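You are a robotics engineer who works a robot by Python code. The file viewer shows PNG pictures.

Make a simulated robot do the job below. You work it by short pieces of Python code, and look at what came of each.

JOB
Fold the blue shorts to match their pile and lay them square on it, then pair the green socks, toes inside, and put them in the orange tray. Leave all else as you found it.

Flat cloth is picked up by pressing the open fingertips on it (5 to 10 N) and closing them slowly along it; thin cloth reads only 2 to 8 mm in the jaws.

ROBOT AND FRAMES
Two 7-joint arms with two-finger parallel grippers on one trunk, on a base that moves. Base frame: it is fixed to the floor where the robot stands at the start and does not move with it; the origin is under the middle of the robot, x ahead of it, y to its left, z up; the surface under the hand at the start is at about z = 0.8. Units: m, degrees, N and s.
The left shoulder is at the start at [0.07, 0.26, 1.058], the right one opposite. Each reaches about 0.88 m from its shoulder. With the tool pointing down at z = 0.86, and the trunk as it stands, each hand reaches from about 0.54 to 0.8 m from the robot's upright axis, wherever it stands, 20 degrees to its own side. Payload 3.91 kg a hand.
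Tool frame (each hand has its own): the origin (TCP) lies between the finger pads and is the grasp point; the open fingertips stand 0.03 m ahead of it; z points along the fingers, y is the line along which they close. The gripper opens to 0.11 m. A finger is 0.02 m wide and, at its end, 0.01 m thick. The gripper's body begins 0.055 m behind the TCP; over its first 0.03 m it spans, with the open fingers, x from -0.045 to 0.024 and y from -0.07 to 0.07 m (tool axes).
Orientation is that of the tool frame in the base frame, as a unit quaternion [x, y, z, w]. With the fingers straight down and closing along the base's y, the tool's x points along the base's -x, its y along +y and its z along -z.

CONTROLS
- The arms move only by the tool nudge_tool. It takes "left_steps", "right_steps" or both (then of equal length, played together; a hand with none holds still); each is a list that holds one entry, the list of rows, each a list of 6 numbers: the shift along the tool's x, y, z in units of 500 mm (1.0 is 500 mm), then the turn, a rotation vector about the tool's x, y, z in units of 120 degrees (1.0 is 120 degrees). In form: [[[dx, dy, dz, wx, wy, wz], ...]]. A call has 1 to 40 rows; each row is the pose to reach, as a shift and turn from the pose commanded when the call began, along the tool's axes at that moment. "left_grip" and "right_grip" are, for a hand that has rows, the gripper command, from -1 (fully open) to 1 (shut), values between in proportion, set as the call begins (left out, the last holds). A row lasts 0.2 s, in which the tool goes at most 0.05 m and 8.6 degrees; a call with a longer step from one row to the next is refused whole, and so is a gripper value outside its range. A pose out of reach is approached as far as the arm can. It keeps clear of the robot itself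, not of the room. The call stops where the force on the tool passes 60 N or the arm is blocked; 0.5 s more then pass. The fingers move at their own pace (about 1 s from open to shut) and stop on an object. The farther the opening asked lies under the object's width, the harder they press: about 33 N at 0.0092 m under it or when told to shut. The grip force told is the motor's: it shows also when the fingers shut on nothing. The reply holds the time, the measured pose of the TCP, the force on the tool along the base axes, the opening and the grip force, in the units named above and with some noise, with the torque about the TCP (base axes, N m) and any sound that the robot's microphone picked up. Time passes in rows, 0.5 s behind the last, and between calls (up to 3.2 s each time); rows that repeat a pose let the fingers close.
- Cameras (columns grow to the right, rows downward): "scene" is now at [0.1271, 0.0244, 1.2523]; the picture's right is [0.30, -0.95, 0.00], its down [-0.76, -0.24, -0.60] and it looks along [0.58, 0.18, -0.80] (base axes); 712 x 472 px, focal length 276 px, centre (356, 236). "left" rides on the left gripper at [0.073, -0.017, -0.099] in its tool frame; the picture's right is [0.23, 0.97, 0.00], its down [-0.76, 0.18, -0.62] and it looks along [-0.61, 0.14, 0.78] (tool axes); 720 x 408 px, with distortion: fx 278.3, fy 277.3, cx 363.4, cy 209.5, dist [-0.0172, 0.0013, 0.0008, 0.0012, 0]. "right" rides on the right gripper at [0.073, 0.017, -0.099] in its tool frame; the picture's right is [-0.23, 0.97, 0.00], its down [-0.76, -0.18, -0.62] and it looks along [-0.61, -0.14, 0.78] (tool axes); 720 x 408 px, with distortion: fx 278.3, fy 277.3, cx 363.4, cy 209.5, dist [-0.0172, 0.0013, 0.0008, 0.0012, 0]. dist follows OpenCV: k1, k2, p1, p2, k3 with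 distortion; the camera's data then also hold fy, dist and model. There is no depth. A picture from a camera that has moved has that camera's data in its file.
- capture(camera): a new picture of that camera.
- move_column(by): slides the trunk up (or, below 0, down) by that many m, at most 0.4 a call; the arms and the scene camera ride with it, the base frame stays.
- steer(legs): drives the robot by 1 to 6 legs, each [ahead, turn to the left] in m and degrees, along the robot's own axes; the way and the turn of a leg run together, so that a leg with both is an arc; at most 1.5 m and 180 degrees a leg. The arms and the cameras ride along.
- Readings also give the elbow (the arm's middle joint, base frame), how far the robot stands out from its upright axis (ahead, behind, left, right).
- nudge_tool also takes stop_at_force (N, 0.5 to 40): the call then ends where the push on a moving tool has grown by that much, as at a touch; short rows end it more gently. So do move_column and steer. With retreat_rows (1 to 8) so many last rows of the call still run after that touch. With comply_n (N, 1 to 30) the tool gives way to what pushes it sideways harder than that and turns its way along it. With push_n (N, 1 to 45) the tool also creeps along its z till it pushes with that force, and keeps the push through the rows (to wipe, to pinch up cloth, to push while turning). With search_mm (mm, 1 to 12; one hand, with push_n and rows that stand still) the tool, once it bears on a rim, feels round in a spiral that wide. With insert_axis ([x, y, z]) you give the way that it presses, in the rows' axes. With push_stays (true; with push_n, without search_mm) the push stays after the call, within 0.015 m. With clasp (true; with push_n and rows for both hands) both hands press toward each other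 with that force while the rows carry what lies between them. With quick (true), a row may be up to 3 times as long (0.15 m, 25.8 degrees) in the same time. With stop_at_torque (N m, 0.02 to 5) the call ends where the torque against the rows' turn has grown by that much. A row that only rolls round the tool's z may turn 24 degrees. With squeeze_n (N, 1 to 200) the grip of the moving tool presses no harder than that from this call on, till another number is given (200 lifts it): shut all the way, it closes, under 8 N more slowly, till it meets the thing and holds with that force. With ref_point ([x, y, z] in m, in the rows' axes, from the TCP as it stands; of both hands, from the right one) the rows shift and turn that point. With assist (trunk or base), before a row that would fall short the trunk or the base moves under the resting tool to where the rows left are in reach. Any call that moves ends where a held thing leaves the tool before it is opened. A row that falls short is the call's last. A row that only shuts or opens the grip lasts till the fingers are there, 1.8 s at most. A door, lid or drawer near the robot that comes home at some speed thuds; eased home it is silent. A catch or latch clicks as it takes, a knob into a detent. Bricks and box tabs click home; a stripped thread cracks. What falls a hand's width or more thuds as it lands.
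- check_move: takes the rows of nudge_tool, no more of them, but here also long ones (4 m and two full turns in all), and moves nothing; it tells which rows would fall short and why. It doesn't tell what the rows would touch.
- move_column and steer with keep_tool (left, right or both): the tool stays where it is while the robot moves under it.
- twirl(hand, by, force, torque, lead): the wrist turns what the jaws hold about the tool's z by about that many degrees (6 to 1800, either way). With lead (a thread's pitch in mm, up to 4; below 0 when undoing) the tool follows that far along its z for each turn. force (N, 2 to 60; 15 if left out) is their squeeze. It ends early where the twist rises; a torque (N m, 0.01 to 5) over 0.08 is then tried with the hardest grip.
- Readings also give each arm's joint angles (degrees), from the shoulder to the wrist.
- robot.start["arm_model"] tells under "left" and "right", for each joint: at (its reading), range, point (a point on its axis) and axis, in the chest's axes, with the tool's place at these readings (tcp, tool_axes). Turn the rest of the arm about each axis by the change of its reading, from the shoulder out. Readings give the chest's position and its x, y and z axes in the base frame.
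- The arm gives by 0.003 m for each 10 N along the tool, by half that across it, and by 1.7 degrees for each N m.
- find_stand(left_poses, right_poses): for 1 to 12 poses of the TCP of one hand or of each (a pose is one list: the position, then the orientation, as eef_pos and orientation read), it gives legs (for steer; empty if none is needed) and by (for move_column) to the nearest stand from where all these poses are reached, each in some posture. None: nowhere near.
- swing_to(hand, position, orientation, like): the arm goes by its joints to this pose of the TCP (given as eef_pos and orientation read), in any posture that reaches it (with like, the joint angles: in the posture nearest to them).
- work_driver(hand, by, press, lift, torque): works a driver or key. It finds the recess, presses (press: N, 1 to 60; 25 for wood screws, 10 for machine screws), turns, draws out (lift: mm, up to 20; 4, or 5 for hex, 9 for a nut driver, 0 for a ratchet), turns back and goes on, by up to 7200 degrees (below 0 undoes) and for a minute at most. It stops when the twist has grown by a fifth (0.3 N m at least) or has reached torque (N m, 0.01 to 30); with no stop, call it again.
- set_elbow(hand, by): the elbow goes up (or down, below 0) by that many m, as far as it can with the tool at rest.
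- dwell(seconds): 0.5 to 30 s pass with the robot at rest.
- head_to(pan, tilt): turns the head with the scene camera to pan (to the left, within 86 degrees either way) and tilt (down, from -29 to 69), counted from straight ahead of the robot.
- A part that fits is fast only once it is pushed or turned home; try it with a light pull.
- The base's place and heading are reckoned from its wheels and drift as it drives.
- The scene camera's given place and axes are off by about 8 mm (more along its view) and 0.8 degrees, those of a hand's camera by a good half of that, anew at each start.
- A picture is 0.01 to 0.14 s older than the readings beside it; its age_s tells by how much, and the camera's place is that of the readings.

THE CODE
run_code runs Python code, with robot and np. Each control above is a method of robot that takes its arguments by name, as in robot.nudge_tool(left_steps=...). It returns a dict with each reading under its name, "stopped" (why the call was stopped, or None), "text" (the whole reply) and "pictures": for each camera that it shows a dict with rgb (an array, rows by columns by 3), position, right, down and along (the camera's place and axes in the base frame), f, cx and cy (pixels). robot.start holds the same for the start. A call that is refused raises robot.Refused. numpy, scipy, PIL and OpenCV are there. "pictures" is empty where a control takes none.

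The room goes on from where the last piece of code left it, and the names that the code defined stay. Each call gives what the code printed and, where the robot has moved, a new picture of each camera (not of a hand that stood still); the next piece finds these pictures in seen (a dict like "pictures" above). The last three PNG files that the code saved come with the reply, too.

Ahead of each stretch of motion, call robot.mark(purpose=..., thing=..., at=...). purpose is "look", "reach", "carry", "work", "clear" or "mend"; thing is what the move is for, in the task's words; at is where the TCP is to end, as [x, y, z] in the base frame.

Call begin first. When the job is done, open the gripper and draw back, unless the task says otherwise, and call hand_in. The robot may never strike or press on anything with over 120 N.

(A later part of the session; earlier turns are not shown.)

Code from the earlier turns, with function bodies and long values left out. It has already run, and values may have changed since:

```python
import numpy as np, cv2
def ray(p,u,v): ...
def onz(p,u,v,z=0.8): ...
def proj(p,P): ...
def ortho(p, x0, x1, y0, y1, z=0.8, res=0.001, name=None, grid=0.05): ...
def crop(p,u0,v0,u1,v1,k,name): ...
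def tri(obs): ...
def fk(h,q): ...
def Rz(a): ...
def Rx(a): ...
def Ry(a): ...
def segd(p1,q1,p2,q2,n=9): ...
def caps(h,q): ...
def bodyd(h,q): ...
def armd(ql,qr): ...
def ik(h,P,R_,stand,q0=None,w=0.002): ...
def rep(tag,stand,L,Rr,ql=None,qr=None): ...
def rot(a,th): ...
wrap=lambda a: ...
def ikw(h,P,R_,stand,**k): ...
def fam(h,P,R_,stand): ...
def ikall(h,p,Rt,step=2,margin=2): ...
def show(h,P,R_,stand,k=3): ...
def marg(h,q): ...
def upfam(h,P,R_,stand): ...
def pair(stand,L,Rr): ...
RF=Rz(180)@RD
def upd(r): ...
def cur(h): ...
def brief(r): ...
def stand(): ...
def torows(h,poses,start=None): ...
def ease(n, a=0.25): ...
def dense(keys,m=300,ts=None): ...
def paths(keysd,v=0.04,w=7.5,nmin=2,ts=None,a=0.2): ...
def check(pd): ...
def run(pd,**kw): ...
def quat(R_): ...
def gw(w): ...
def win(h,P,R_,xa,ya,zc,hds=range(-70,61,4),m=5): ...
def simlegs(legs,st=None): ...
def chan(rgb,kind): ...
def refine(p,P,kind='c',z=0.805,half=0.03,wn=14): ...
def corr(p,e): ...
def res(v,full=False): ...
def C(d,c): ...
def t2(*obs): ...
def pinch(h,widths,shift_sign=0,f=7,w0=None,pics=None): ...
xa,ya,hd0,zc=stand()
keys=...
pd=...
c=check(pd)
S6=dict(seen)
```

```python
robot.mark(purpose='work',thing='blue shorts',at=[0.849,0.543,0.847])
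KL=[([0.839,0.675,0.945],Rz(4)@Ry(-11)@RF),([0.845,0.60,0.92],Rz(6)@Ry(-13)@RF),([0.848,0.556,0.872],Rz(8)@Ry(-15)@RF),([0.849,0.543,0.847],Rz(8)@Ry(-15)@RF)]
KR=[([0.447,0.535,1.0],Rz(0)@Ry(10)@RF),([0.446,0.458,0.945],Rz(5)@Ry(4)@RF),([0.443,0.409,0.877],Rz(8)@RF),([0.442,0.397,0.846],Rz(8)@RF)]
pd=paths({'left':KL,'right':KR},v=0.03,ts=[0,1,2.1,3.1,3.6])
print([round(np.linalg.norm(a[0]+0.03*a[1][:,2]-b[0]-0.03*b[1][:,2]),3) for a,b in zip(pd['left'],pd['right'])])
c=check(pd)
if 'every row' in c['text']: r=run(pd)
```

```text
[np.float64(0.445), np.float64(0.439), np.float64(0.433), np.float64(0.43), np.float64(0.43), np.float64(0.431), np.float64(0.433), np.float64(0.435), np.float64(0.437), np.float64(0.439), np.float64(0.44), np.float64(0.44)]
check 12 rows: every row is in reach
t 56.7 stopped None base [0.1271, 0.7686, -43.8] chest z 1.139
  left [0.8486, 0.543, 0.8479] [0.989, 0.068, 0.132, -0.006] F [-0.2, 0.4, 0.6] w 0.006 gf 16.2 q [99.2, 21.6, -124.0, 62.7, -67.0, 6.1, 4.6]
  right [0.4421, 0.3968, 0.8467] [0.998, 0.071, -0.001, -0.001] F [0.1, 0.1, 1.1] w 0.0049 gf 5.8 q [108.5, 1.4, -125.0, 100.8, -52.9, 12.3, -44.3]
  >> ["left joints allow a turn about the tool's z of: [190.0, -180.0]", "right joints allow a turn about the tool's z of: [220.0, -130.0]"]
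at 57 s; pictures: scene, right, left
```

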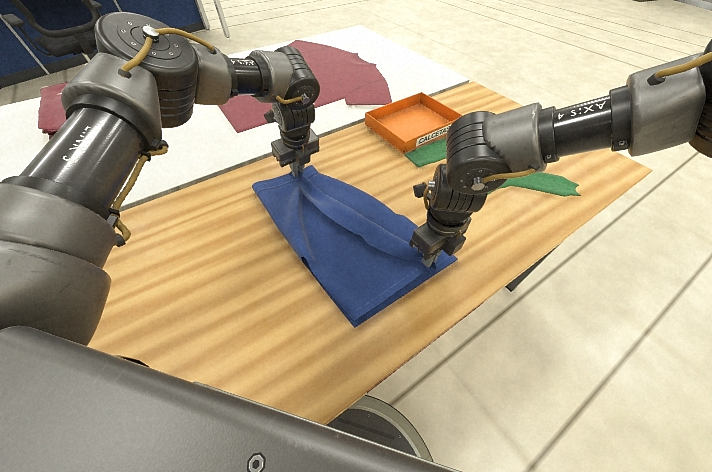

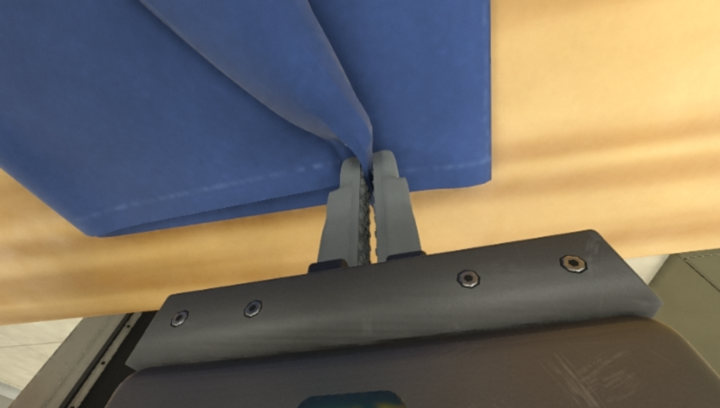

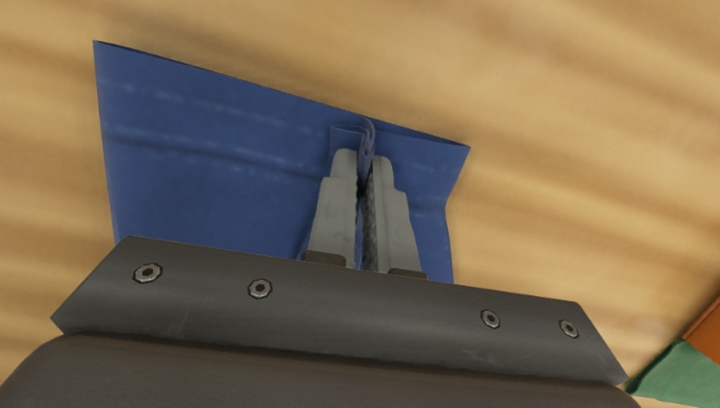

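```python
S7=dict(seen)
ortho(C(S7,'scene'),0.3,0.98,0.25,0.8,z=0.808,res=0.0007,name='o1.png')
ortho(C(S7,'right'),0.34,0.60,0.28,0.70,z=0.808,res=0.0004,name='o2.png',grid=0.02)
crop(S7['scene'],230,140,480,340,5,'c1.png')
```

```text
at 57 s; pictures: o1.png, o2.png, c1.png
```

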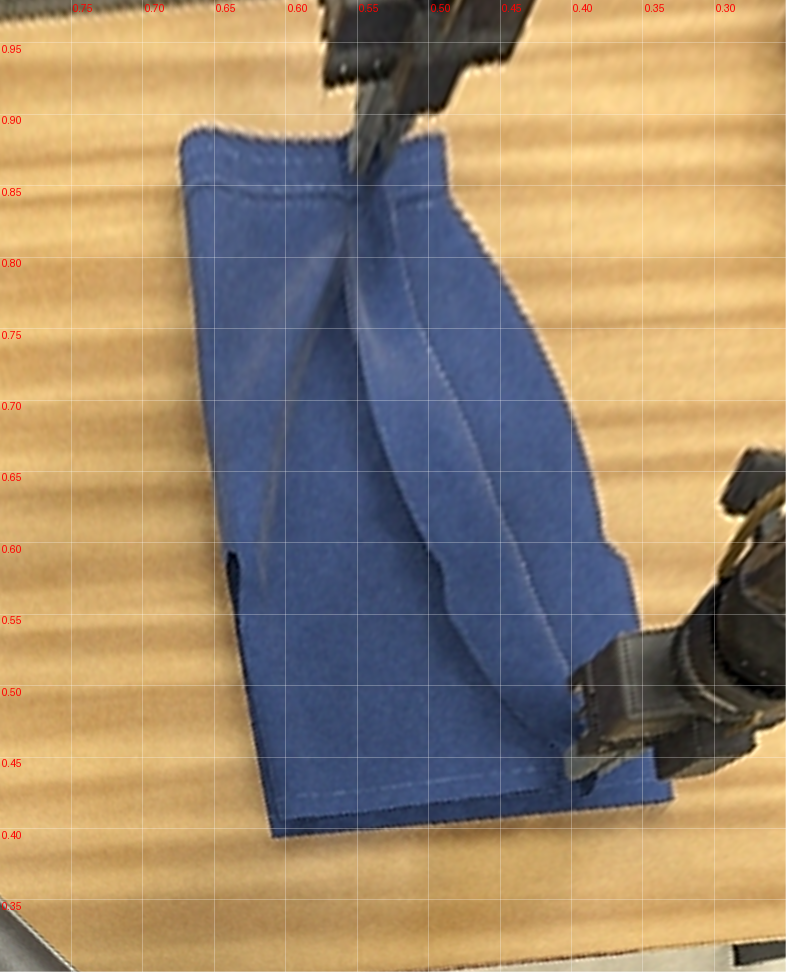

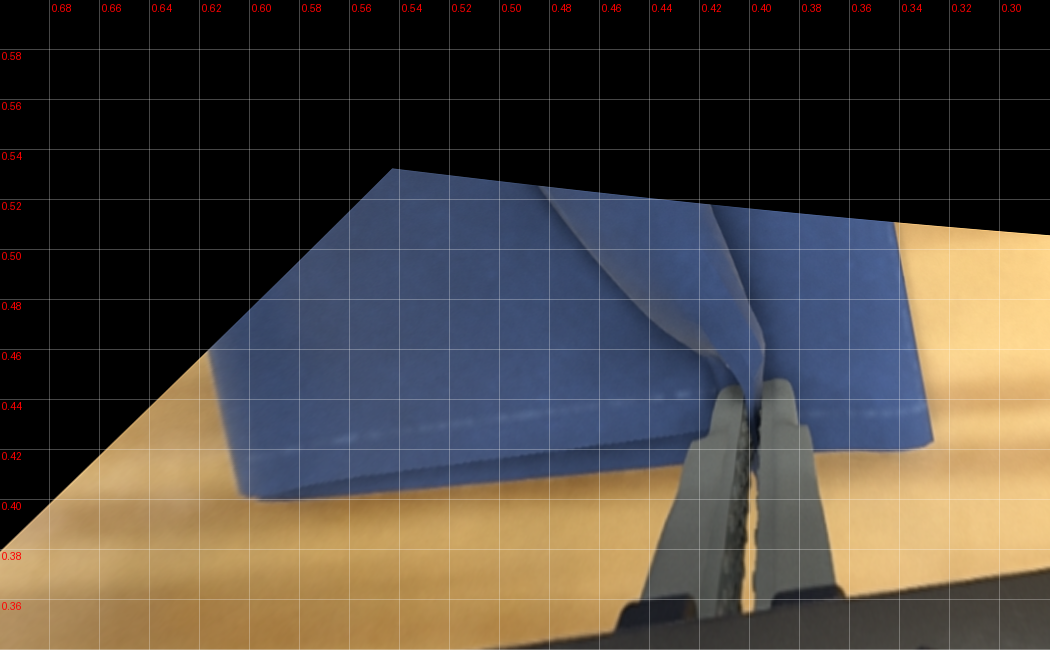

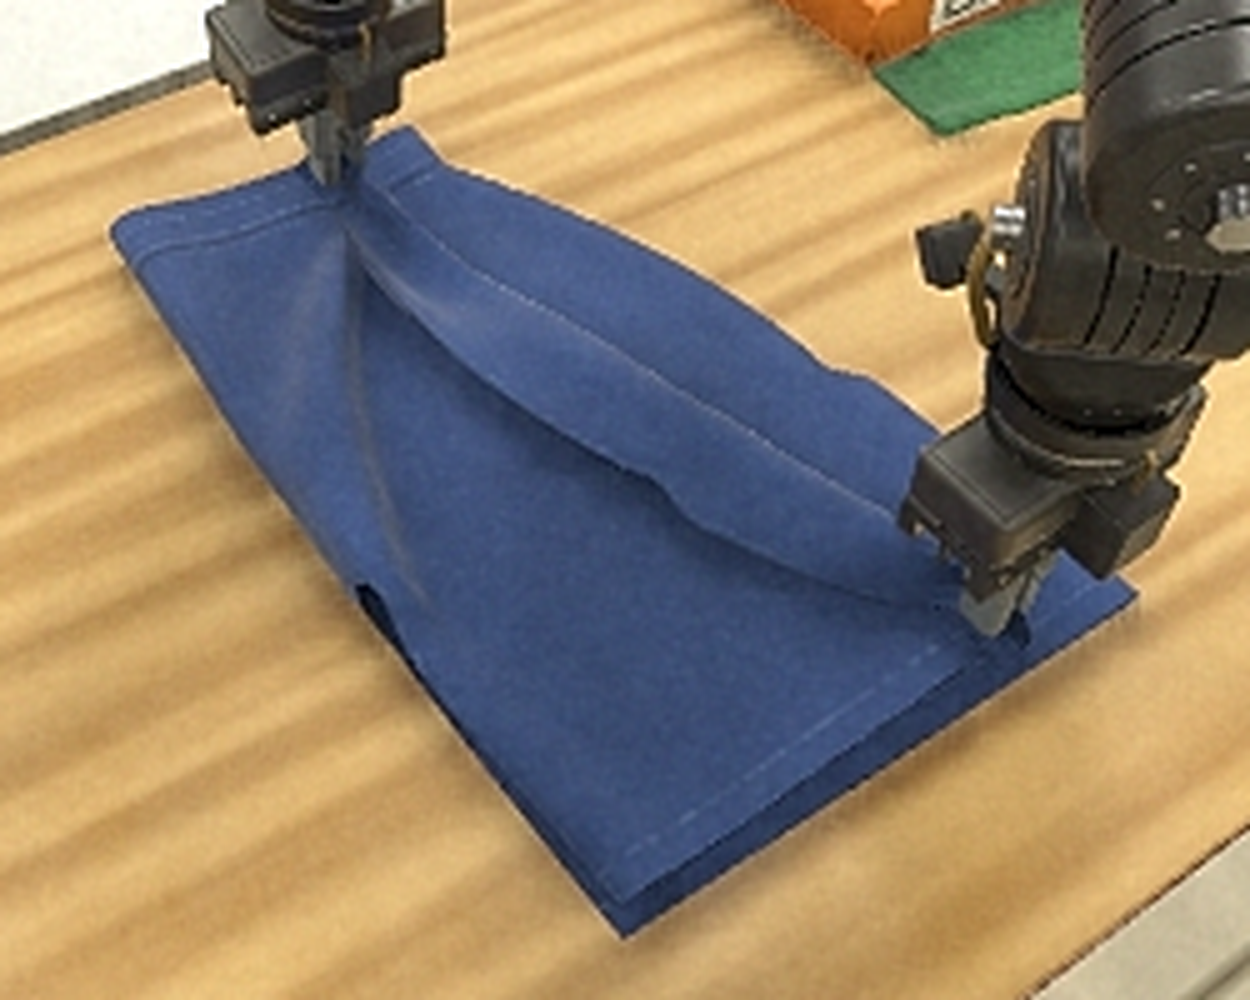

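```python
robot.mark(purpose='clear',thing='blue shorts',at=[0.849,0.543,0.847])
r=upd(robot.nudge_tool(left_steps=[[[0]*6]*2],right_steps=[[[0]*6]*2],left_grip=gw(0.05),right_grip=gw(0.055))); brief(r)
A1=robot.capture(camera='scene')['pictures']
ortho(C(A1,'scene'),0.3,0.98,0.25,0.8,z=0.808,res=0.0007,name='o1.png')
```

```text
t 58.0 stopped None base [0.1272, 0.7686, -43.8] chest z 1.139
  left [0.8493, 0.5424, 0.8478] [0.989, 0.067, 0.128, -0.009] F [0.0, -0.1, 0.0] w 0.0498 gf 0.1 q [99.1, 21.3, -124.1, 61.7, -67.3, 6.9, 3.9]
  right [0.4417, 0.397, 0.8456] [0.998, 0.071, -0.001, -0.002] F [0.1, 0.2, 0.0] w 0.0546 gf 0.1 q [108.4, 1.4, -125.0, 100.8, -53.0, 12.2, -44.3]
  >> ["left joints allow a turn about the tool's z of: [190.0, -180.0]", "right joints allow a turn about the tool's z of: [220.0, -130.0]"]
at 58 s; pictures: scene, right, left, o1.png
```

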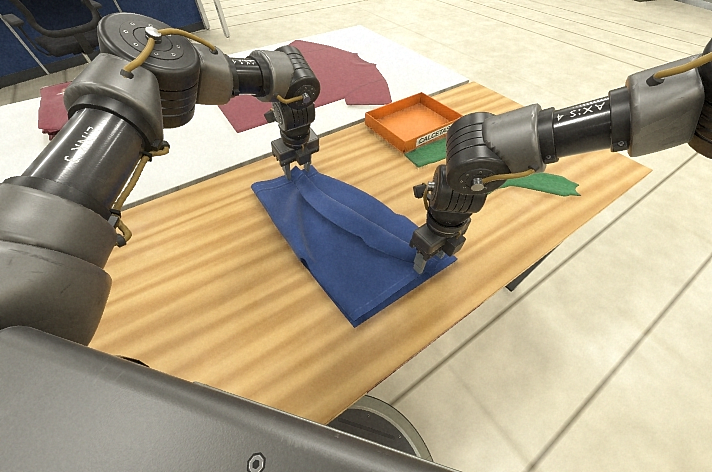

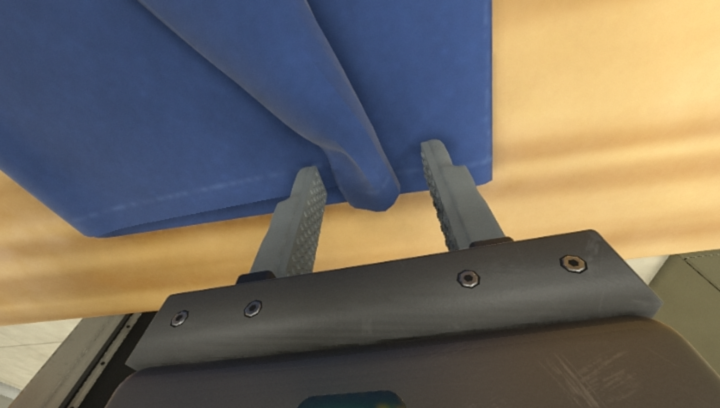

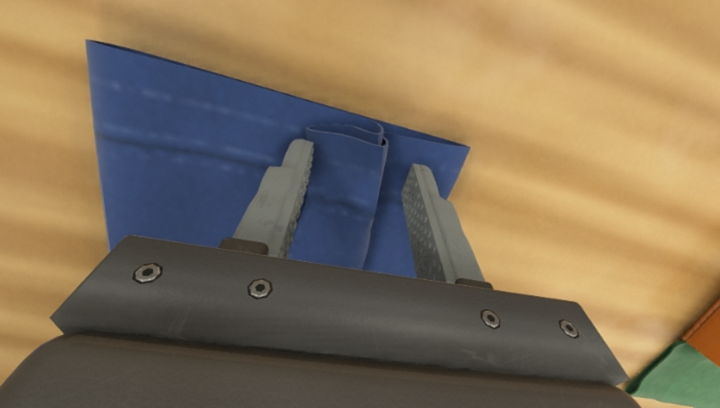

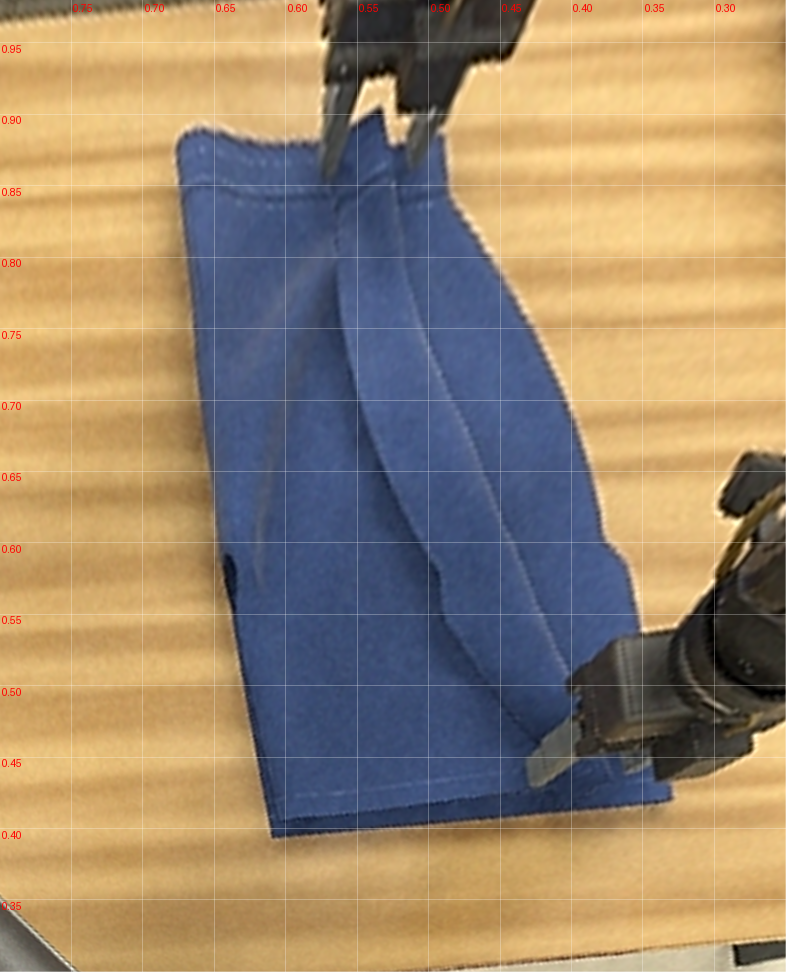

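```python
S8=dict(seen)
crop(S8['left'],250,80,490,280,5,'c1.png'); crop(S8['right'],230,60,500,260,5,'c2.png')
l8,s8,r8=C(S8,'left'),C(S8,'scene'),C(S8,'right')
for z in (0.808,0.814,0.82): print(z,onz(l8,306,128,z).round(3),onz(l8,385,137,z).round(3),onz(r8,327,148,z).round(3),onz(r8,399,190,z).round(3))
crop(S8['scene'],260,150,340,210,12,'c3.png')
```

```text
0.808 [0.864 0.576 0.808] [0.874 0.535 0.808] [0.453 0.419 0.808] [0.421 0.381 0.808]
0.814 [0.865 0.575 0.814] [0.875 0.536 0.814] [0.455 0.418 0.814] [0.425 0.381 0.814]
0.82 [0.866 0.575 0.82 ] [0.876 0.537 0.82 ] [0.458 0.417 0.82 ] [0.43  0.382 0.82 ]
at 58 s; pictures: c1.png, c2.png, c3.png
```

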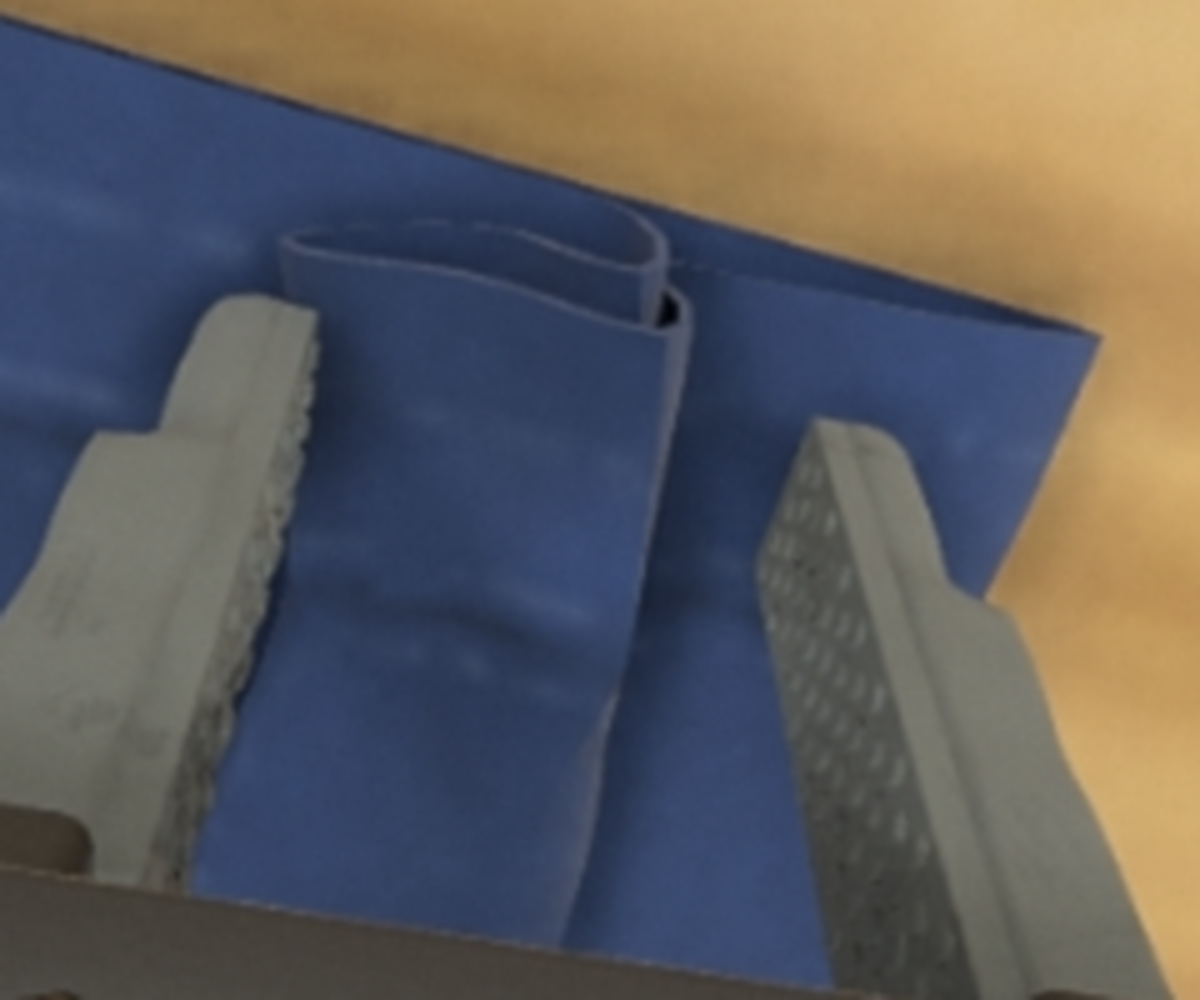

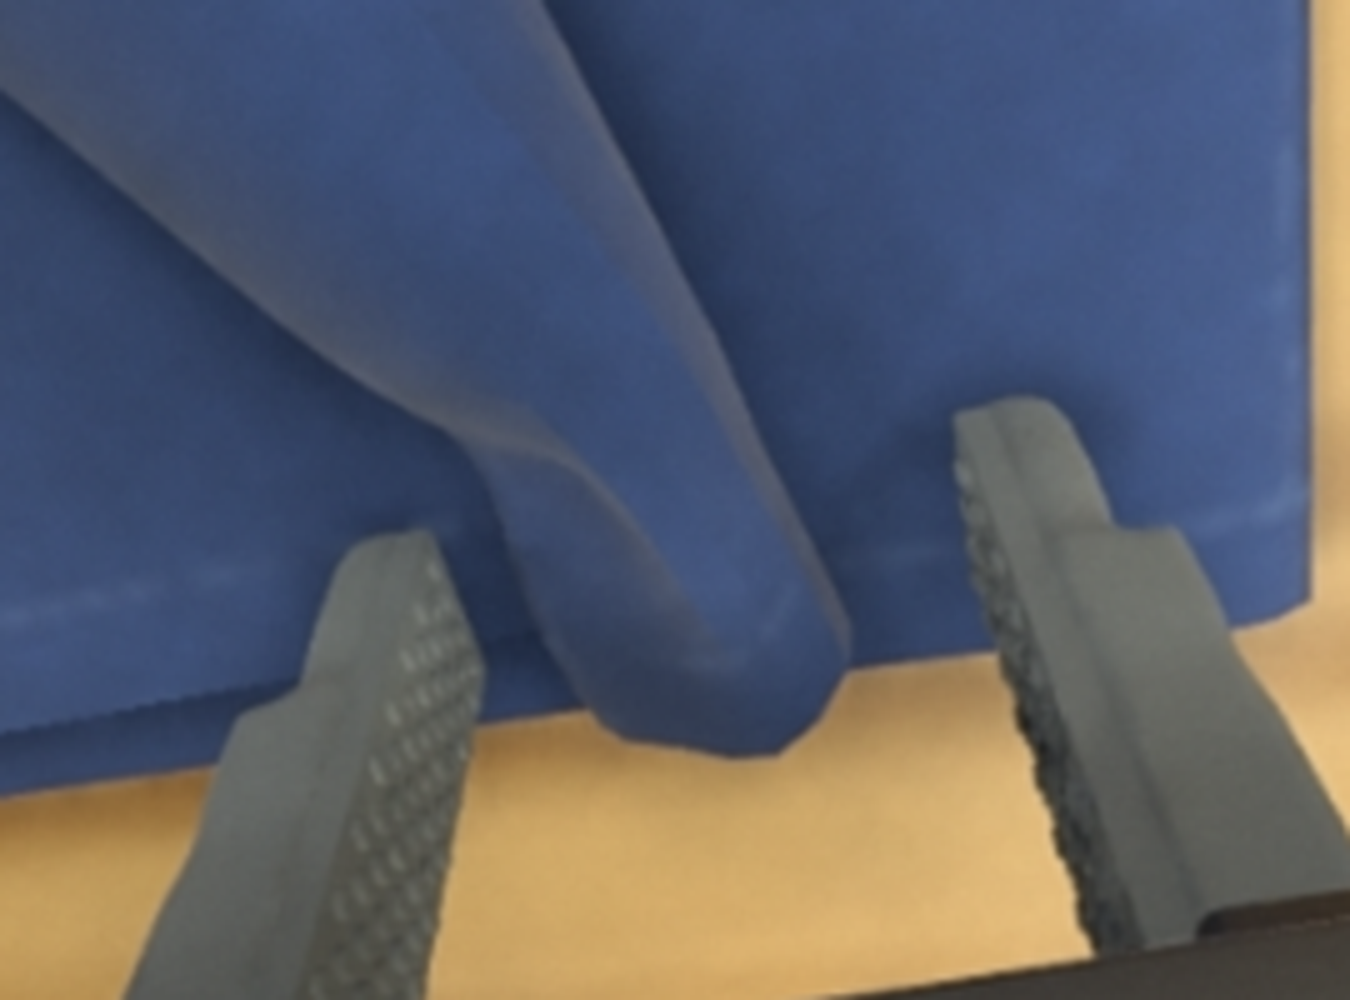

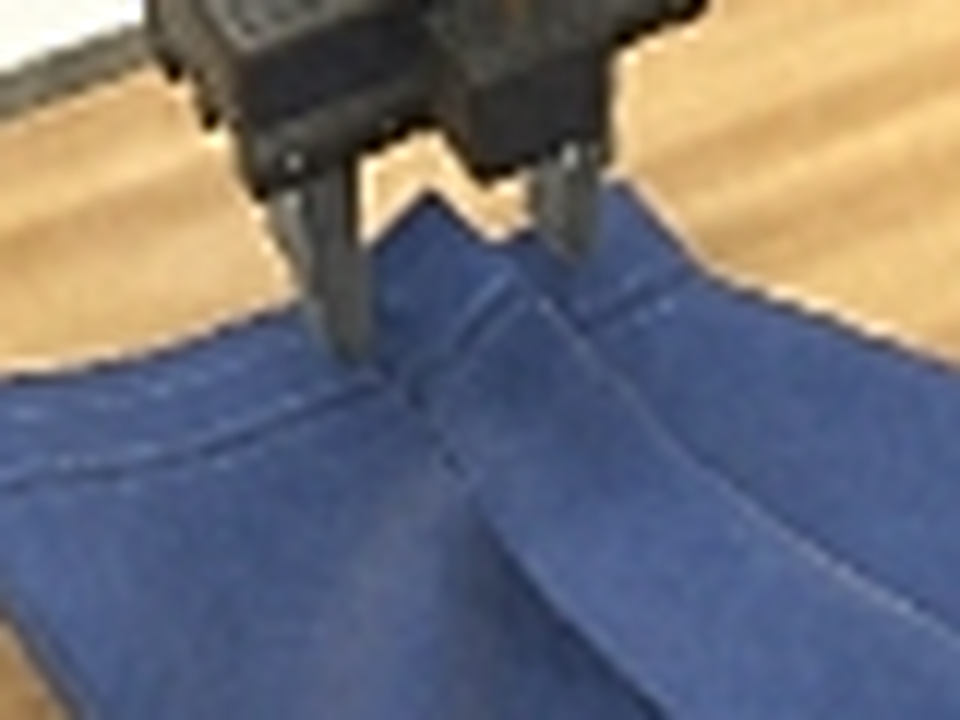

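```python
robot.mark(purpose='work',thing='blue shorts',at=[0.835,0.45,0.90])
KL=[([0.849,0.543,0.8425],Rz(8)@Ry(-15)@RF),([0.845,0.51,0.842],Rz(8)@Ry(-19)@RF),([0.842,0.478,0.843],Rz(8)@Ry(-22)@RF),([0.838,0.452,0.852],Rz(8)@Ry(-25)@RF),([0.825,0.448,0.895],Rz(8)@Ry(-25)@RF)]
KR=[([0.444,0.396,0.8405],Rz(9)@RF),([0.455,0.36,0.840],Rz(11)@RF),([0.466,0.326,0.841],Rz(13)@RF),([0.475,0.295,0.85],Rz(14)@RF),([0.48,0.28,0.90],Rz(14)@RF)]
pd=paths({'left':KL,'right':KR},v=0.014,ts=[0,0.5,1.5,2.5,3.5,4.8],a=0.1)
pd={h:[p[0],p[0]]+p[1:] for h,p in pd.items()}
for h,K in (('left',KL),('right',KR)): pd[h][0]=pd[h][1]=K[0]; pd[h].pop(0)
print([ (p[0].round(3).tolist()) for p in pd['left']])
c=check(pd)
if 'every row' in c['text']:
    r=run(pd,left_grip=gw(0.07),right_grip=gw(0.065))
    A1=robot.capture(camera='scene')['pictures']
    ortho(C(A1,'scene'),0.3,0.98,0.25,0.8,z=0.808,res=0.0007,name='o1.png')
```

```text
Traceback (most recent call last):
  File "code35", line 8, in <module>
    print([ (p[0].round(3).tolist()) for p in pd['left']])
             ^^^^^^^^^^
AttributeError: 'list' object has no attribute 'round'. Did you mean: 'count'?
at 58 s; pictures: none, as the robot has not moved
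```

```python
print([np.round(p[0],3).tolist() for p in pd['left']])
c=check(pd)
if 'every row' in c['text']:
    r=run(pd,left_grip=gw(0.07),right_grip=gw(0.065))
    A1=robot.capture(camera='scene')['pictures']
    ortho(C(A1,'scene'),0.3,0.98,0.25,0.8,z=0.808,res=0.0007,name='o1.png')
```

```text
[[0.849, 0.543, 0.842], [0.848, 0.534, 0.842], [0.846, 0.522, 0.842], [0.845, 0.51, 0.842], [0.844, 0.498, 0.842], [0.843, 0.486, 0.843], [0.842, 0.475, 0.843], [0.84, 0.463, 0.846], [0.839, 0.453, 0.85], [0.836, 0.45, 0.859], [0.832, 0.449, 0.869], [0.829, 0.448, 0.88], [0.826, 0.448, 0.891], [0.825, 0.448, 0.895]]
check 14 rows: every row is in reach
t 61.4 stopped None base [0.1272, 0.7686, -43.8] chest z 1.1386
  left [0.8254, 0.4484, 0.8951] [0.973, 0.071, 0.218, -0.016] F [0.2, -0.1, -0.2] w 0.0698 gf 0.1 q [99.7, 3.8, -126.3, 45.4, -72.8, 6.4, 5.5]
  right [0.48, 0.2796, 0.901] [0.993, 0.121, 0.001, 0.002] F [-0.3, -0.1, -0.2] w 0.0646 gf 0.0 q [110.1, 5.6, -125.6, 79.6, -60.1, 25.3, -73.4]
  >> ["left joints allow a turn about the tool's z of: [190.0, -180.0]", "right joints allow a turn about the tool's z of: [250.0, -110.0]"]
at 61 s; pictures: scene, right, left, o1.png
```

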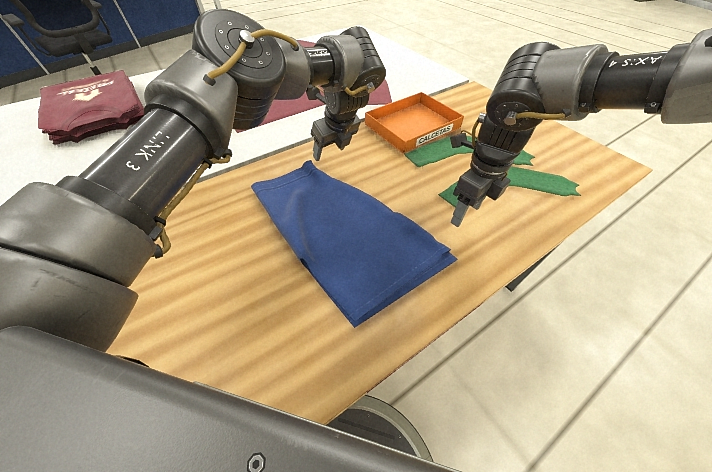

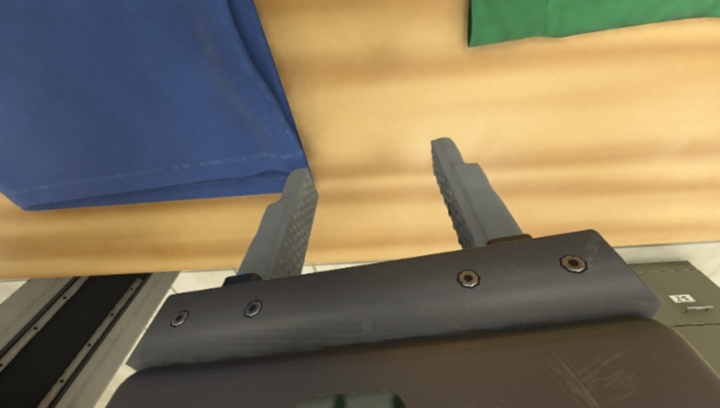

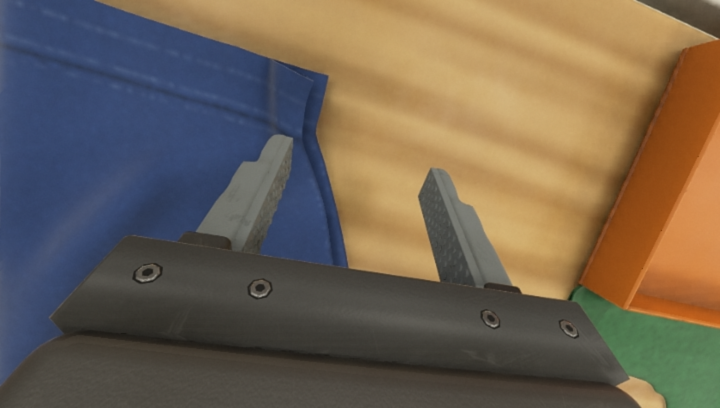

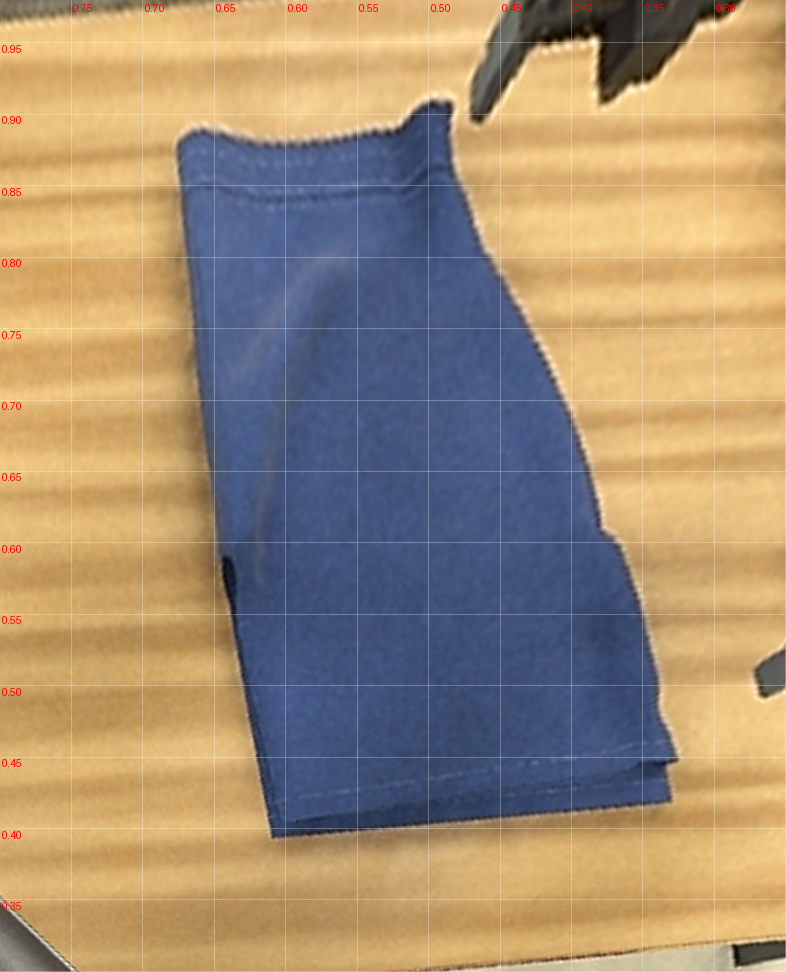

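```python
S9=dict(A1)
xa,ya,hd0,zc=stand()
YL=Rz(95.5)@RF; YR=Rz(-84.5)@RF; YR2=Rz(95.5)@RF
def tl(t,R_,ang=5.5): return Rz(ang)@Ry(-t)@Rz(-ang)@R_
keys=[('pick','left',[0.607,0.615,0.837],YL),('pick','right',[0.627,0.405,0.837],YR),('pick2','right',[0.627,0.405,0.837],YR2),
('lift','left',[0.607,0.615,1.12],YL),('lift','right',[0.627,0.405,1.12],YR)]
for t in (30,45):
    keys+=[('start%d'%t,'left',[0.63,1.315,1.11],tl(t,YL)),('start%d'%t,'right',[0.65,1.105,1.11],tl(t,YR)),('start%d b'%t,'right',[0.65,1.105,1.11],tl(t,YR2)),
    ('mid%d'%t,'left',[0.50,1.30,0.99],tl(t,YL)),('mid%d'%t,'right',[0.52,1.09,0.99],tl(t,YR)),
    ('end%d'%t,'left',[0.38,1.29,0.875],tl(t,YL)),('end%d'%t,'right',[0.40,1.08,0.875],tl(t,YR)),('end%d b'%t,'right',[0.40,1.08,0.875],tl(t,YR2)),
    ('back%d'%t,'left',[0.34,1.29,0.92],tl(t,YL)),('back%d'%t,'right',[0.36,1.08,0.92],tl(t,YR))]
for n,h,P,R_ in keys: print('  ',n,h,[win(h,P,R_,xa,ya,z_,hds=range(-66,91,3),m=4) for z_ in (zc,1.22)])
```

```text
pick left [[(-66, -63), (-54, -6)], [(-60, -6)]]
   pick right [[(-36, 21), (39, 57)], [(-36, 69)]]
   pick2 right [[(-36, 21), (39, 57)], [(-36, 69)]]
   lift left [[(-60, -9)], [(-63, -63), (-54, -6)]]
   lift right [[(-30, 6)], [(-36, 9)]]
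   start30 left [[(0, 51)], [(-36, -27), (-3, 54)]]
   start30 right [[(33, 69)], [(30, 75)]]
   start30 b right [[(33, 69)], [(30, 75)]]
   mid30 left [[(-18, -12), (12, 72)], [(-18, -18), (-12, -9), (6, 72)]]
   mid30 right [[(36, 66)], [(39, 60)]]
   end30 left [[(15, 24), (30, 87)], [(-6, 6), (12, 12), (18, 18), (24, 87)]]
   end30 right [[(69, 69), (78, 78)], [(69, 78), (87, 87)]]
   end30 b right [[(57, 69), (78, 78)], [(60, 78), (87, 87)]]
   back30 left [[(27, 30), (39, 90)], [(-12, -12), (24, 24), (33, 90)]]
   back30 right [[(78, 81)], [(66, 75), (81, 87)]]
   start45 left [[(0, 60)], [(-33, 60)]]
   start45 right [[(33, 63)], [(33, 63)]]
   start45 b right [[(33, 63)], [(33, 63)]]
   mid45 left [[(-18, -15), (-3, 9), (18, 78)], [(-21, -21), (-15, 0), (6, 6), (15, 78)]]
   mid45 right [[(48, 57)], [(75, 75)]]
   end45 left [[(18, 18), (27, 27), (36, 90)], [(0, 0), (27, 90)]]
   end45 right [[(84, 84)], '-']
   end45 b right [[(84, 84)], '-']
   back45 left [[(33, 36), (45, 90)], [(-9, -3), (15, 18), (30, 30), (39, 90)]]
   back45 right ['-', '-']
at 61 s; pictures: none, as the robot has not moved
```

```python
def inter(ws):
    return ws
for (xa2,ya2) in [(-0.07,0.88),(-0.08,0.95),(-0.05,1.0)]:
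  for t in (45,):
    keys=[('start','left',[0.62,1.315,1.11],tl(t,YL)),('start','right',[0.64,1.105,1.11],tl(t,YR)),
    ('mid','left',[0.50,1.30,0.99],tl(t,YL)),('mid','right',[0.52,1.09,0.99],tl(t,YR)),
    ('end','left',[0.38,1.29,0.875],tl(t,YL)),('end','right',[0.40,1.08,0.875],tl(t,YR)),
    ('back','left',[0.335,1.29,0.92],tl(t,YL)),('back','right',[0.355,1.08,0.92],tl(t,YR))]
    print(xa2,ya2,t)
    for n,h,P,R_ in keys: print('  ',n,h,[win(h,P,R_,xa2,ya2,z_,hds=range(-9,61,3),m=4) for z_ in (zc,1.22)])
print(pair((xa,ya,-27,zc),([0.607,0.615,0.837],YL),([0.627,0.405,0.837],YR)))
print(pair((xa,ya,-27,zc),([0.607,0.615,1.12],YL),([0.627,0.405,1.12],YR)))
```

```text
-0.07 0.88 45
   start left [[(-9, 33)], [(-9, 36)]]
   start right [[(18, 57)], [(15, 57)]]
   mid left [[(-9, 54)], [(-9, 54)]]
   mid right [[(12, 51)], [(12, 48)]]
   end left [[(27, 60)], [(33, 60)]]
   end right [[(33, 33), (39, 39)], '-']
   back left [[(30, 60)], [(36, 60)]]
   back right ['-', '-']
-0.08 0.95 45
   start left [[(-9, 33)], [(-9, 33)]]
   start right [[(9, 51)], [(6, 54)]]
   mid left [[(-9, 51)], [(3, 51)]]
   mid right [[(0, 42)], [(0, 39), (45, 45)]]
   end left [[(30, 60)], [(39, 60)]]
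   end right [[(24, 27)], [(30, 30)]]
   back left [[(33, 60)], [(45, 60)]]
   back right ['-', '-']
-0.05 1.0 45
   start left [[(-9, 36)], [(-9, 36)]]
   start right [[(0, 48)], [(-3, 45)]]
   mid left [[(-9, -6), (0, 51)], [(9, 54)]]
   mid right [[(-6, 30), (39, 39)], [(-6, 30)]]
   end left [[(39, 60)], [(48, 60)]]
   end right ['-', '-']
   back left [[(42, 60)], [(54, 60)]]
   back right ['-', '-']
L[104, 7, -121, 100, -60, 9, 124] m24 R[100, 3, -123, 69, -62, 21, 36] m22 arm 0.101 body 0.273 0.270
L[141, 6, -124, 96, -57, 48, 121] m23 R[131, -5, -135, 60, -70, 58, 26] m12 arm 0.099 body 0.234 0.221
at 61 s; pictures: none, as the robot has not moved
```

```python
for st in [(-0.08,0.95,27,zc),(-0.15,0.98,20,zc)]:
  for t in (20,32,45):
    print('== tilt',t)
    show('left',[0.38,1.29,0.875],tl(t,YL),st,4); show('right',[0.40,1.08,0.875],tl(t,YR),st,4)
```

```text
== tilt 20
left [0.38  1.29  0.875] (-0.08, 0.95, 27, 1.1386) 21
     [ 87  19 -87 100 -82 -20  57] [ 0.44  0.36 -0.02] body 0.289
     [ 94  19 -99 102 -72 -15  60] [0.44 0.35 0.02] body 0.288
     [ 103   17 -113  103  -59  -10   64] [0.43 0.34 0.07] body 0.284
     [ 112   12 -128  105  -45   -6   69] [0.43 0.31 0.12] body 0.271
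     [ 119    5 -142  106  -31   -3   74] [0.41 0.27 0.16] body 0.252
right [0.4   1.08  0.875] (-0.08, 0.95, 27, 1.1386) 10
     [ 102    8 -109  115  -82  -12  129] [ 0.44 -0.28  0.07] body 0.240
     [ 109    5 -119  116  -71   -9  130] [ 0.43 -0.26  0.11] body 0.240
     [ 115    1 -127  117  -61   -7  132] [ 0.42 -0.24  0.14] body 0.238
     [ 119   -3 -134  117  -52   -6  133] [ 0.41 -0.22  0.17] body 0.228
     [ 124   -8 -143  118  -40   -4  135] [ 0.39 -0.19  0.19] body 0.215
== tilt 32
left [0.38  1.29  0.875] (-0.08, 0.95, 27, 1.1386) 38
     [  26   -9  -16  113    3 -109  -96] [ 0.26  0.19 -0.32] body 0.116
     [  30   -1  -30  113   28 -110 -105] [ 0.28  0.24 -0.31] body 0.140
     [  38    8  -47  111   58 -112 -115] [ 0.32  0.29 -0.28] body 0.179
     [  96   22 -106  111  -62  -29   63] [0.43 0.37 0.03] body 0.273
     [ 114   11 -136  113  -35  -22   73] [0.42 0.31 0.13] body 0.261
right [0.4   1.08  0.875] (-0.08, 0.95, 27, 1.1386) 6
     [ 107   -1 -119  120  -81  -20  143] [ 0.44 -0.22  0.1 ] body 0.207
     [ 112   -5 -126  120  -73  -18  144] [ 0.42 -0.21  0.12] body 0.207
     [ 113   -6 -128  120  -70  -18  144] [ 0.42 -0.2   0.13] body 0.207
     [ 117   -9 -133  121  -63  -16  145] [ 0.41 -0.18  0.15] body 0.207
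     [ 121  -13 -138  121  -55  -15  146] [ 0.39 -0.16  0.17] body 0.207
     [ 123  -15 -141  121  -51  -15  147] [ 0.39 -0.14  0.18] body 0.203
== tilt 45
left [0.38  1.29  0.875] (-0.08, 0.95, 27, 1.1386) 48
     [  19   -8  -17  119    9  -94 -102] [ 0.22  0.2  -0.34] body 0.106
     [ 18 -16  -5 119 -16 -94 -92] [ 0.21  0.16 -0.34] body 0.087
     [  32    7  -47  116   69  -98 -126] [ 0.29  0.29 -0.31] body 0.160
     [  89   26 -102  117  -58  -47   58] [ 0.42  0.4  -0.01] body 0.251
right [0.4   1.08  0.875] (-0.08, 0.95, 27, 1.1386) 1
     [ 112  -17 -133  123  -79  -24  161] [ 0.41 -0.13  0.12] body 0.176
== tilt 20
left [0.38  1.29  0.875] (-0.15, 0.98, 20, 1.1386) 26
     [ 87  19 -86  91 -81 -20  55] [ 0.44  0.35 -0.02] body 0.298
     [ 94  18 -99  93 -72 -14  59] [0.44 0.35 0.02] body 0.298
     [ 103   16 -114   95  -60   -7   64] [0.44 0.34 0.07] body 0.290
     [ 109   12 -127   96  -48   -3   69] [0.43 0.31 0.11] body 0.275
     [ 117    5 -143   98  -33    1   76] [0.42 0.27 0.15] body 0.255
right [0.4   1.08  0.875] (-0.15, 0.98, 20, 1.1386) 17
     [  99   10 -105  101  -80  -14  105] [ 0.44 -0.3   0.05] body 0.277
     [ 105    7 -116  102  -70   -9  108] [ 0.44 -0.28  0.09] body 0.269
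     [ 110    5 -124  103  -62   -6  110] [ 0.43 -0.27  0.11] body 0.260
     [ 116    0 -134  104  -51   -3  114] [ 0.42 -0.24  0.15] body 0.246
     [ 121   -5 -143  105  -39    0  118] [ 0.4  -0.21  0.17] body 0.232
== tilt 32
left [0.38  1.29  0.875] (-0.15, 0.98, 20, 1.1386) 60
     [  30   -7  -14  106    0 -105  -88] [ 0.28  0.2  -0.31] body 0.129
     [  30  -17    2  105  -34 -106  -72] [ 0.28  0.15 -0.3 ] body 0.117
     [  43    7  -48  102   65 -110 -118] [ 0.34  0.29 -0.26] body 0.189
     [  95   22 -105  103  -63  -27   63] [0.43 0.37 0.03] body 0.291
right [0.4   1.08  0.875] (-0.15, 0.98, 20, 1.1386) 13
     [ 102    5 -113  107  -80  -24  117] [ 0.44 -0.27  0.06] body 0.262
     [ 107    3 -121  108  -72  -21  119] [ 0.44 -0.25  0.09] body 0.257
     [ 112   -1 -129  109  -62  -18  122] [ 0.43 -0.23  0.13] body 0.247
     [ 116   -5 -136  110  -55  -16  124] [ 0.42 -0.21  0.15] body 0.237
     [ 121  -11 -145  110  -44  -14  127] [ 0.4  -0.17  0.17] body 0.223
== tilt 45
left [0.38  1.29  0.875] (-0.15, 0.98, 20, 1.1386) 81
     [ 24  -5 -16 112  -1 -91 -86] [ 0.25  0.22 -0.33] body 0.120
     [  27    0  -27  111   30  -92 -104] [ 0.26  0.24 -0.33] body 0.134
     [  32    3  -39  109   61  -93 -122] [ 0.29  0.26 -0.31] body 0.153
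     [ 79  27 -85 109 -68 -50  54] [ 0.42  0.4  -0.07] body 0.273
     [ 114    8 -145  111  -27  -38   78] [0.42 0.29 0.13] body 0.261
right [0.4   1.08  0.875] (-0.15, 0.98, 20, 1.1386) 23
     [  31    2  -33  115  -38 -113  -10] [ 0.29 -0.26 -0.31] body 0.145
     [  38   11  -49  115  -12 -111  -18] [ 0.32 -0.31 -0.29] body 0.171
     [  49   17  -70  115   19 -112  -28] [ 0.36 -0.34 -0.24] body 0.202
     [ 105   -4 -125  111  -81  -33  134] [ 0.44 -0.21  0.08] body 0.235
     [ 114  -12 -138  113  -65  -28  138] [ 0.41 -0.16  0.13] body 0.229
at 61 s; pictures: none, as the robot has not moved
```

```python
robot.mark(purpose='reach',thing='blue shorts',at=[0.607,0.615,0.84])
r=upd(robot.steer(legs=[[0,13]])); brief(r); print(stand())
A1=robot.capture(camera='scene')['pictures']
ortho(C(A1,'scene'),0.3,0.98,0.25,0.8,z=0.808,res=0.0007,name='o1.png')
```

```text
t 62.7 stopped None base [0.1254, 0.7668, -31.3] chest z 1.1386
  left [0.8785, 0.6085, 0.8955] [0.96, 0.178, 0.214, -0.041] F [-0.1, 0.1, -0.1] w 0.0698 gf 0.1 q [99.7, 3.8, -126.2, 45.4, -72.8, 6.5, 5.4]
  right [0.5776, 0.368, 0.901] [0.973, 0.23, 0.001, 0.001] F [-0.2, 0.2, -0.1] w 0.0646 gf 0.1 q [110.2, 5.8, -125.5, 79.9, -60.2, 25.2, -73.3]
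(0.1264, 0.7678, np.float64(-31.18974708203897), 1.1386)
at 63 s; pictures: scene, right, left, o1.png
```

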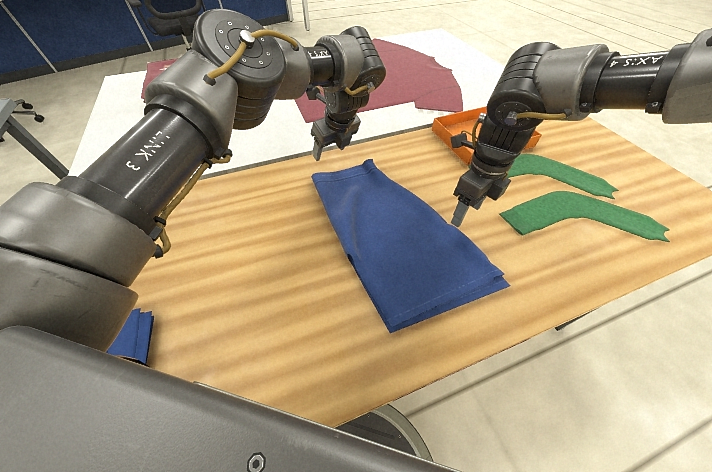

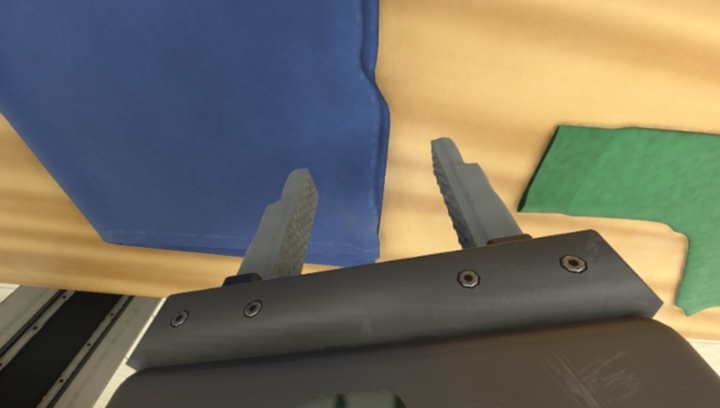

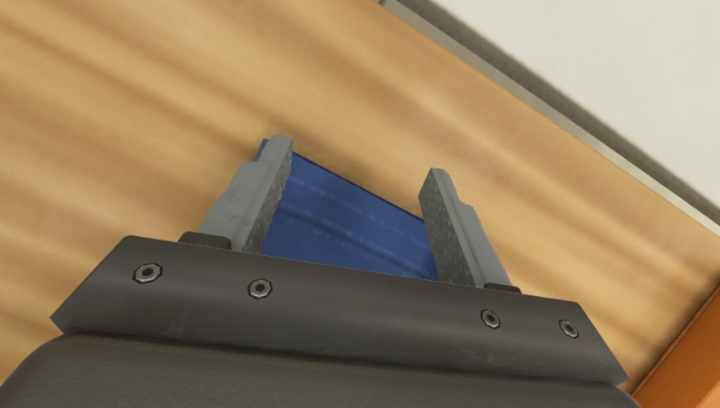

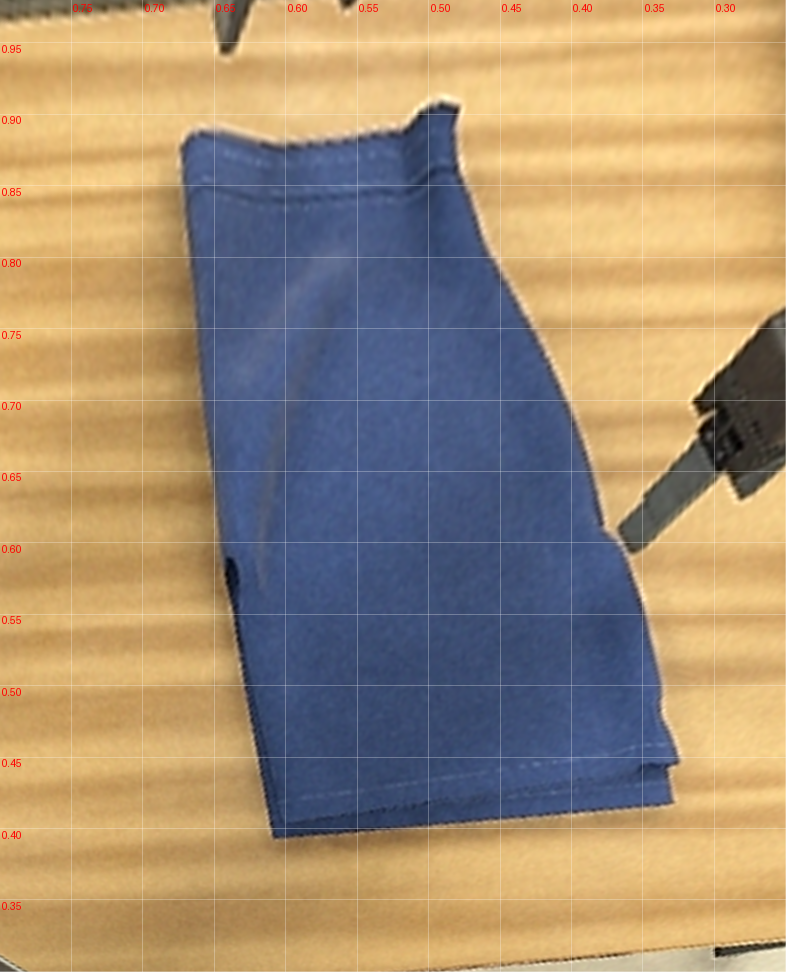

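```python
robot.mark(purpose='reach',thing='blue shorts',at=[0.608,0.613,0.837])
KL=[([0.72,0.615,0.905],Rz(62)@Ry(-8)@RF),([0.612,0.613,0.875],YL),([0.608,0.613,0.85],YL)]
KR=[([0.605,0.385,0.905],Rz(-35)@RF),([0.627,0.411,0.875],YR),([0.628,0.412,0.85],YR)]
pd=paths({'left':KL,'right':KR},ts=[0,1.1,2,2.3],w=8.2,a=0.12)
c=check(pd)
if 'every row' in c['text']:
    r=run(pd,left_grip=gw(0.08),right_grip=gw(0.08))
    z=[[[0,0,0.009/0.5,0,0,0]]*5]
    r=upd(robot.nudge_tool(left_steps=z,right_steps=z,push_n=8)); brief(r)
```

```text
check 16 rows: every row is in reach
t 66.5 stopped None base [0.1254, 0.7668, -31.3] chest z 1.1382
  left [0.608, 0.6142, 0.8498] [0.673, 0.74, 0.001, 0.003] F [0.0, 0.0, 0.2] w 0.0798 gf 0.1 q [100.4, 15.3, -111.3, 104.4, -69.7, 4.9, 124.7]
  right [0.6283, 0.4136, 0.85] [0.74, -0.672, 0.0, 0.001] F [-0.1, -0.1, 0.1] w 0.0796 gf 0.0 q [98.6, -4.3, -118.7, 59.5, -68.5, 21.9, 29.2]
  >> ["left joints allow a turn about the tool's z of: [300.0, -50.0]", "right joints allow a turn about the tool's z of: [150.0, -220.0]"]
t 67.9 stopped None base [0.1254, 0.7668, -31.3] chest z 1.1383
  left [0.6083, 0.6144, 0.8344] [0.674, 0.739, 0.0, 0.004] F [0.6, 1.1, 7.8] w 0.0798 gf 0.1 q [98.6, 15.2, -112.0, 103.3, -68.9, 3.3, 123.7]
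  right [0.6285, 0.4134, 0.8345] [0.74, -0.672, 0.001, 0.0] F [0.0, -0.4, 7.3] w 0.0796 gf 0.0 q [96.8, -4.7, -119.3, 58.2, -67.5, 21.1, 28.7]
  >> ["left joints allow a turn about the tool's z of: [300.0, -50.0]", "right joints allow a turn about the tool's z of: [150.0, -220.0]"]
at 68 s; pictures: scene, right, left
```

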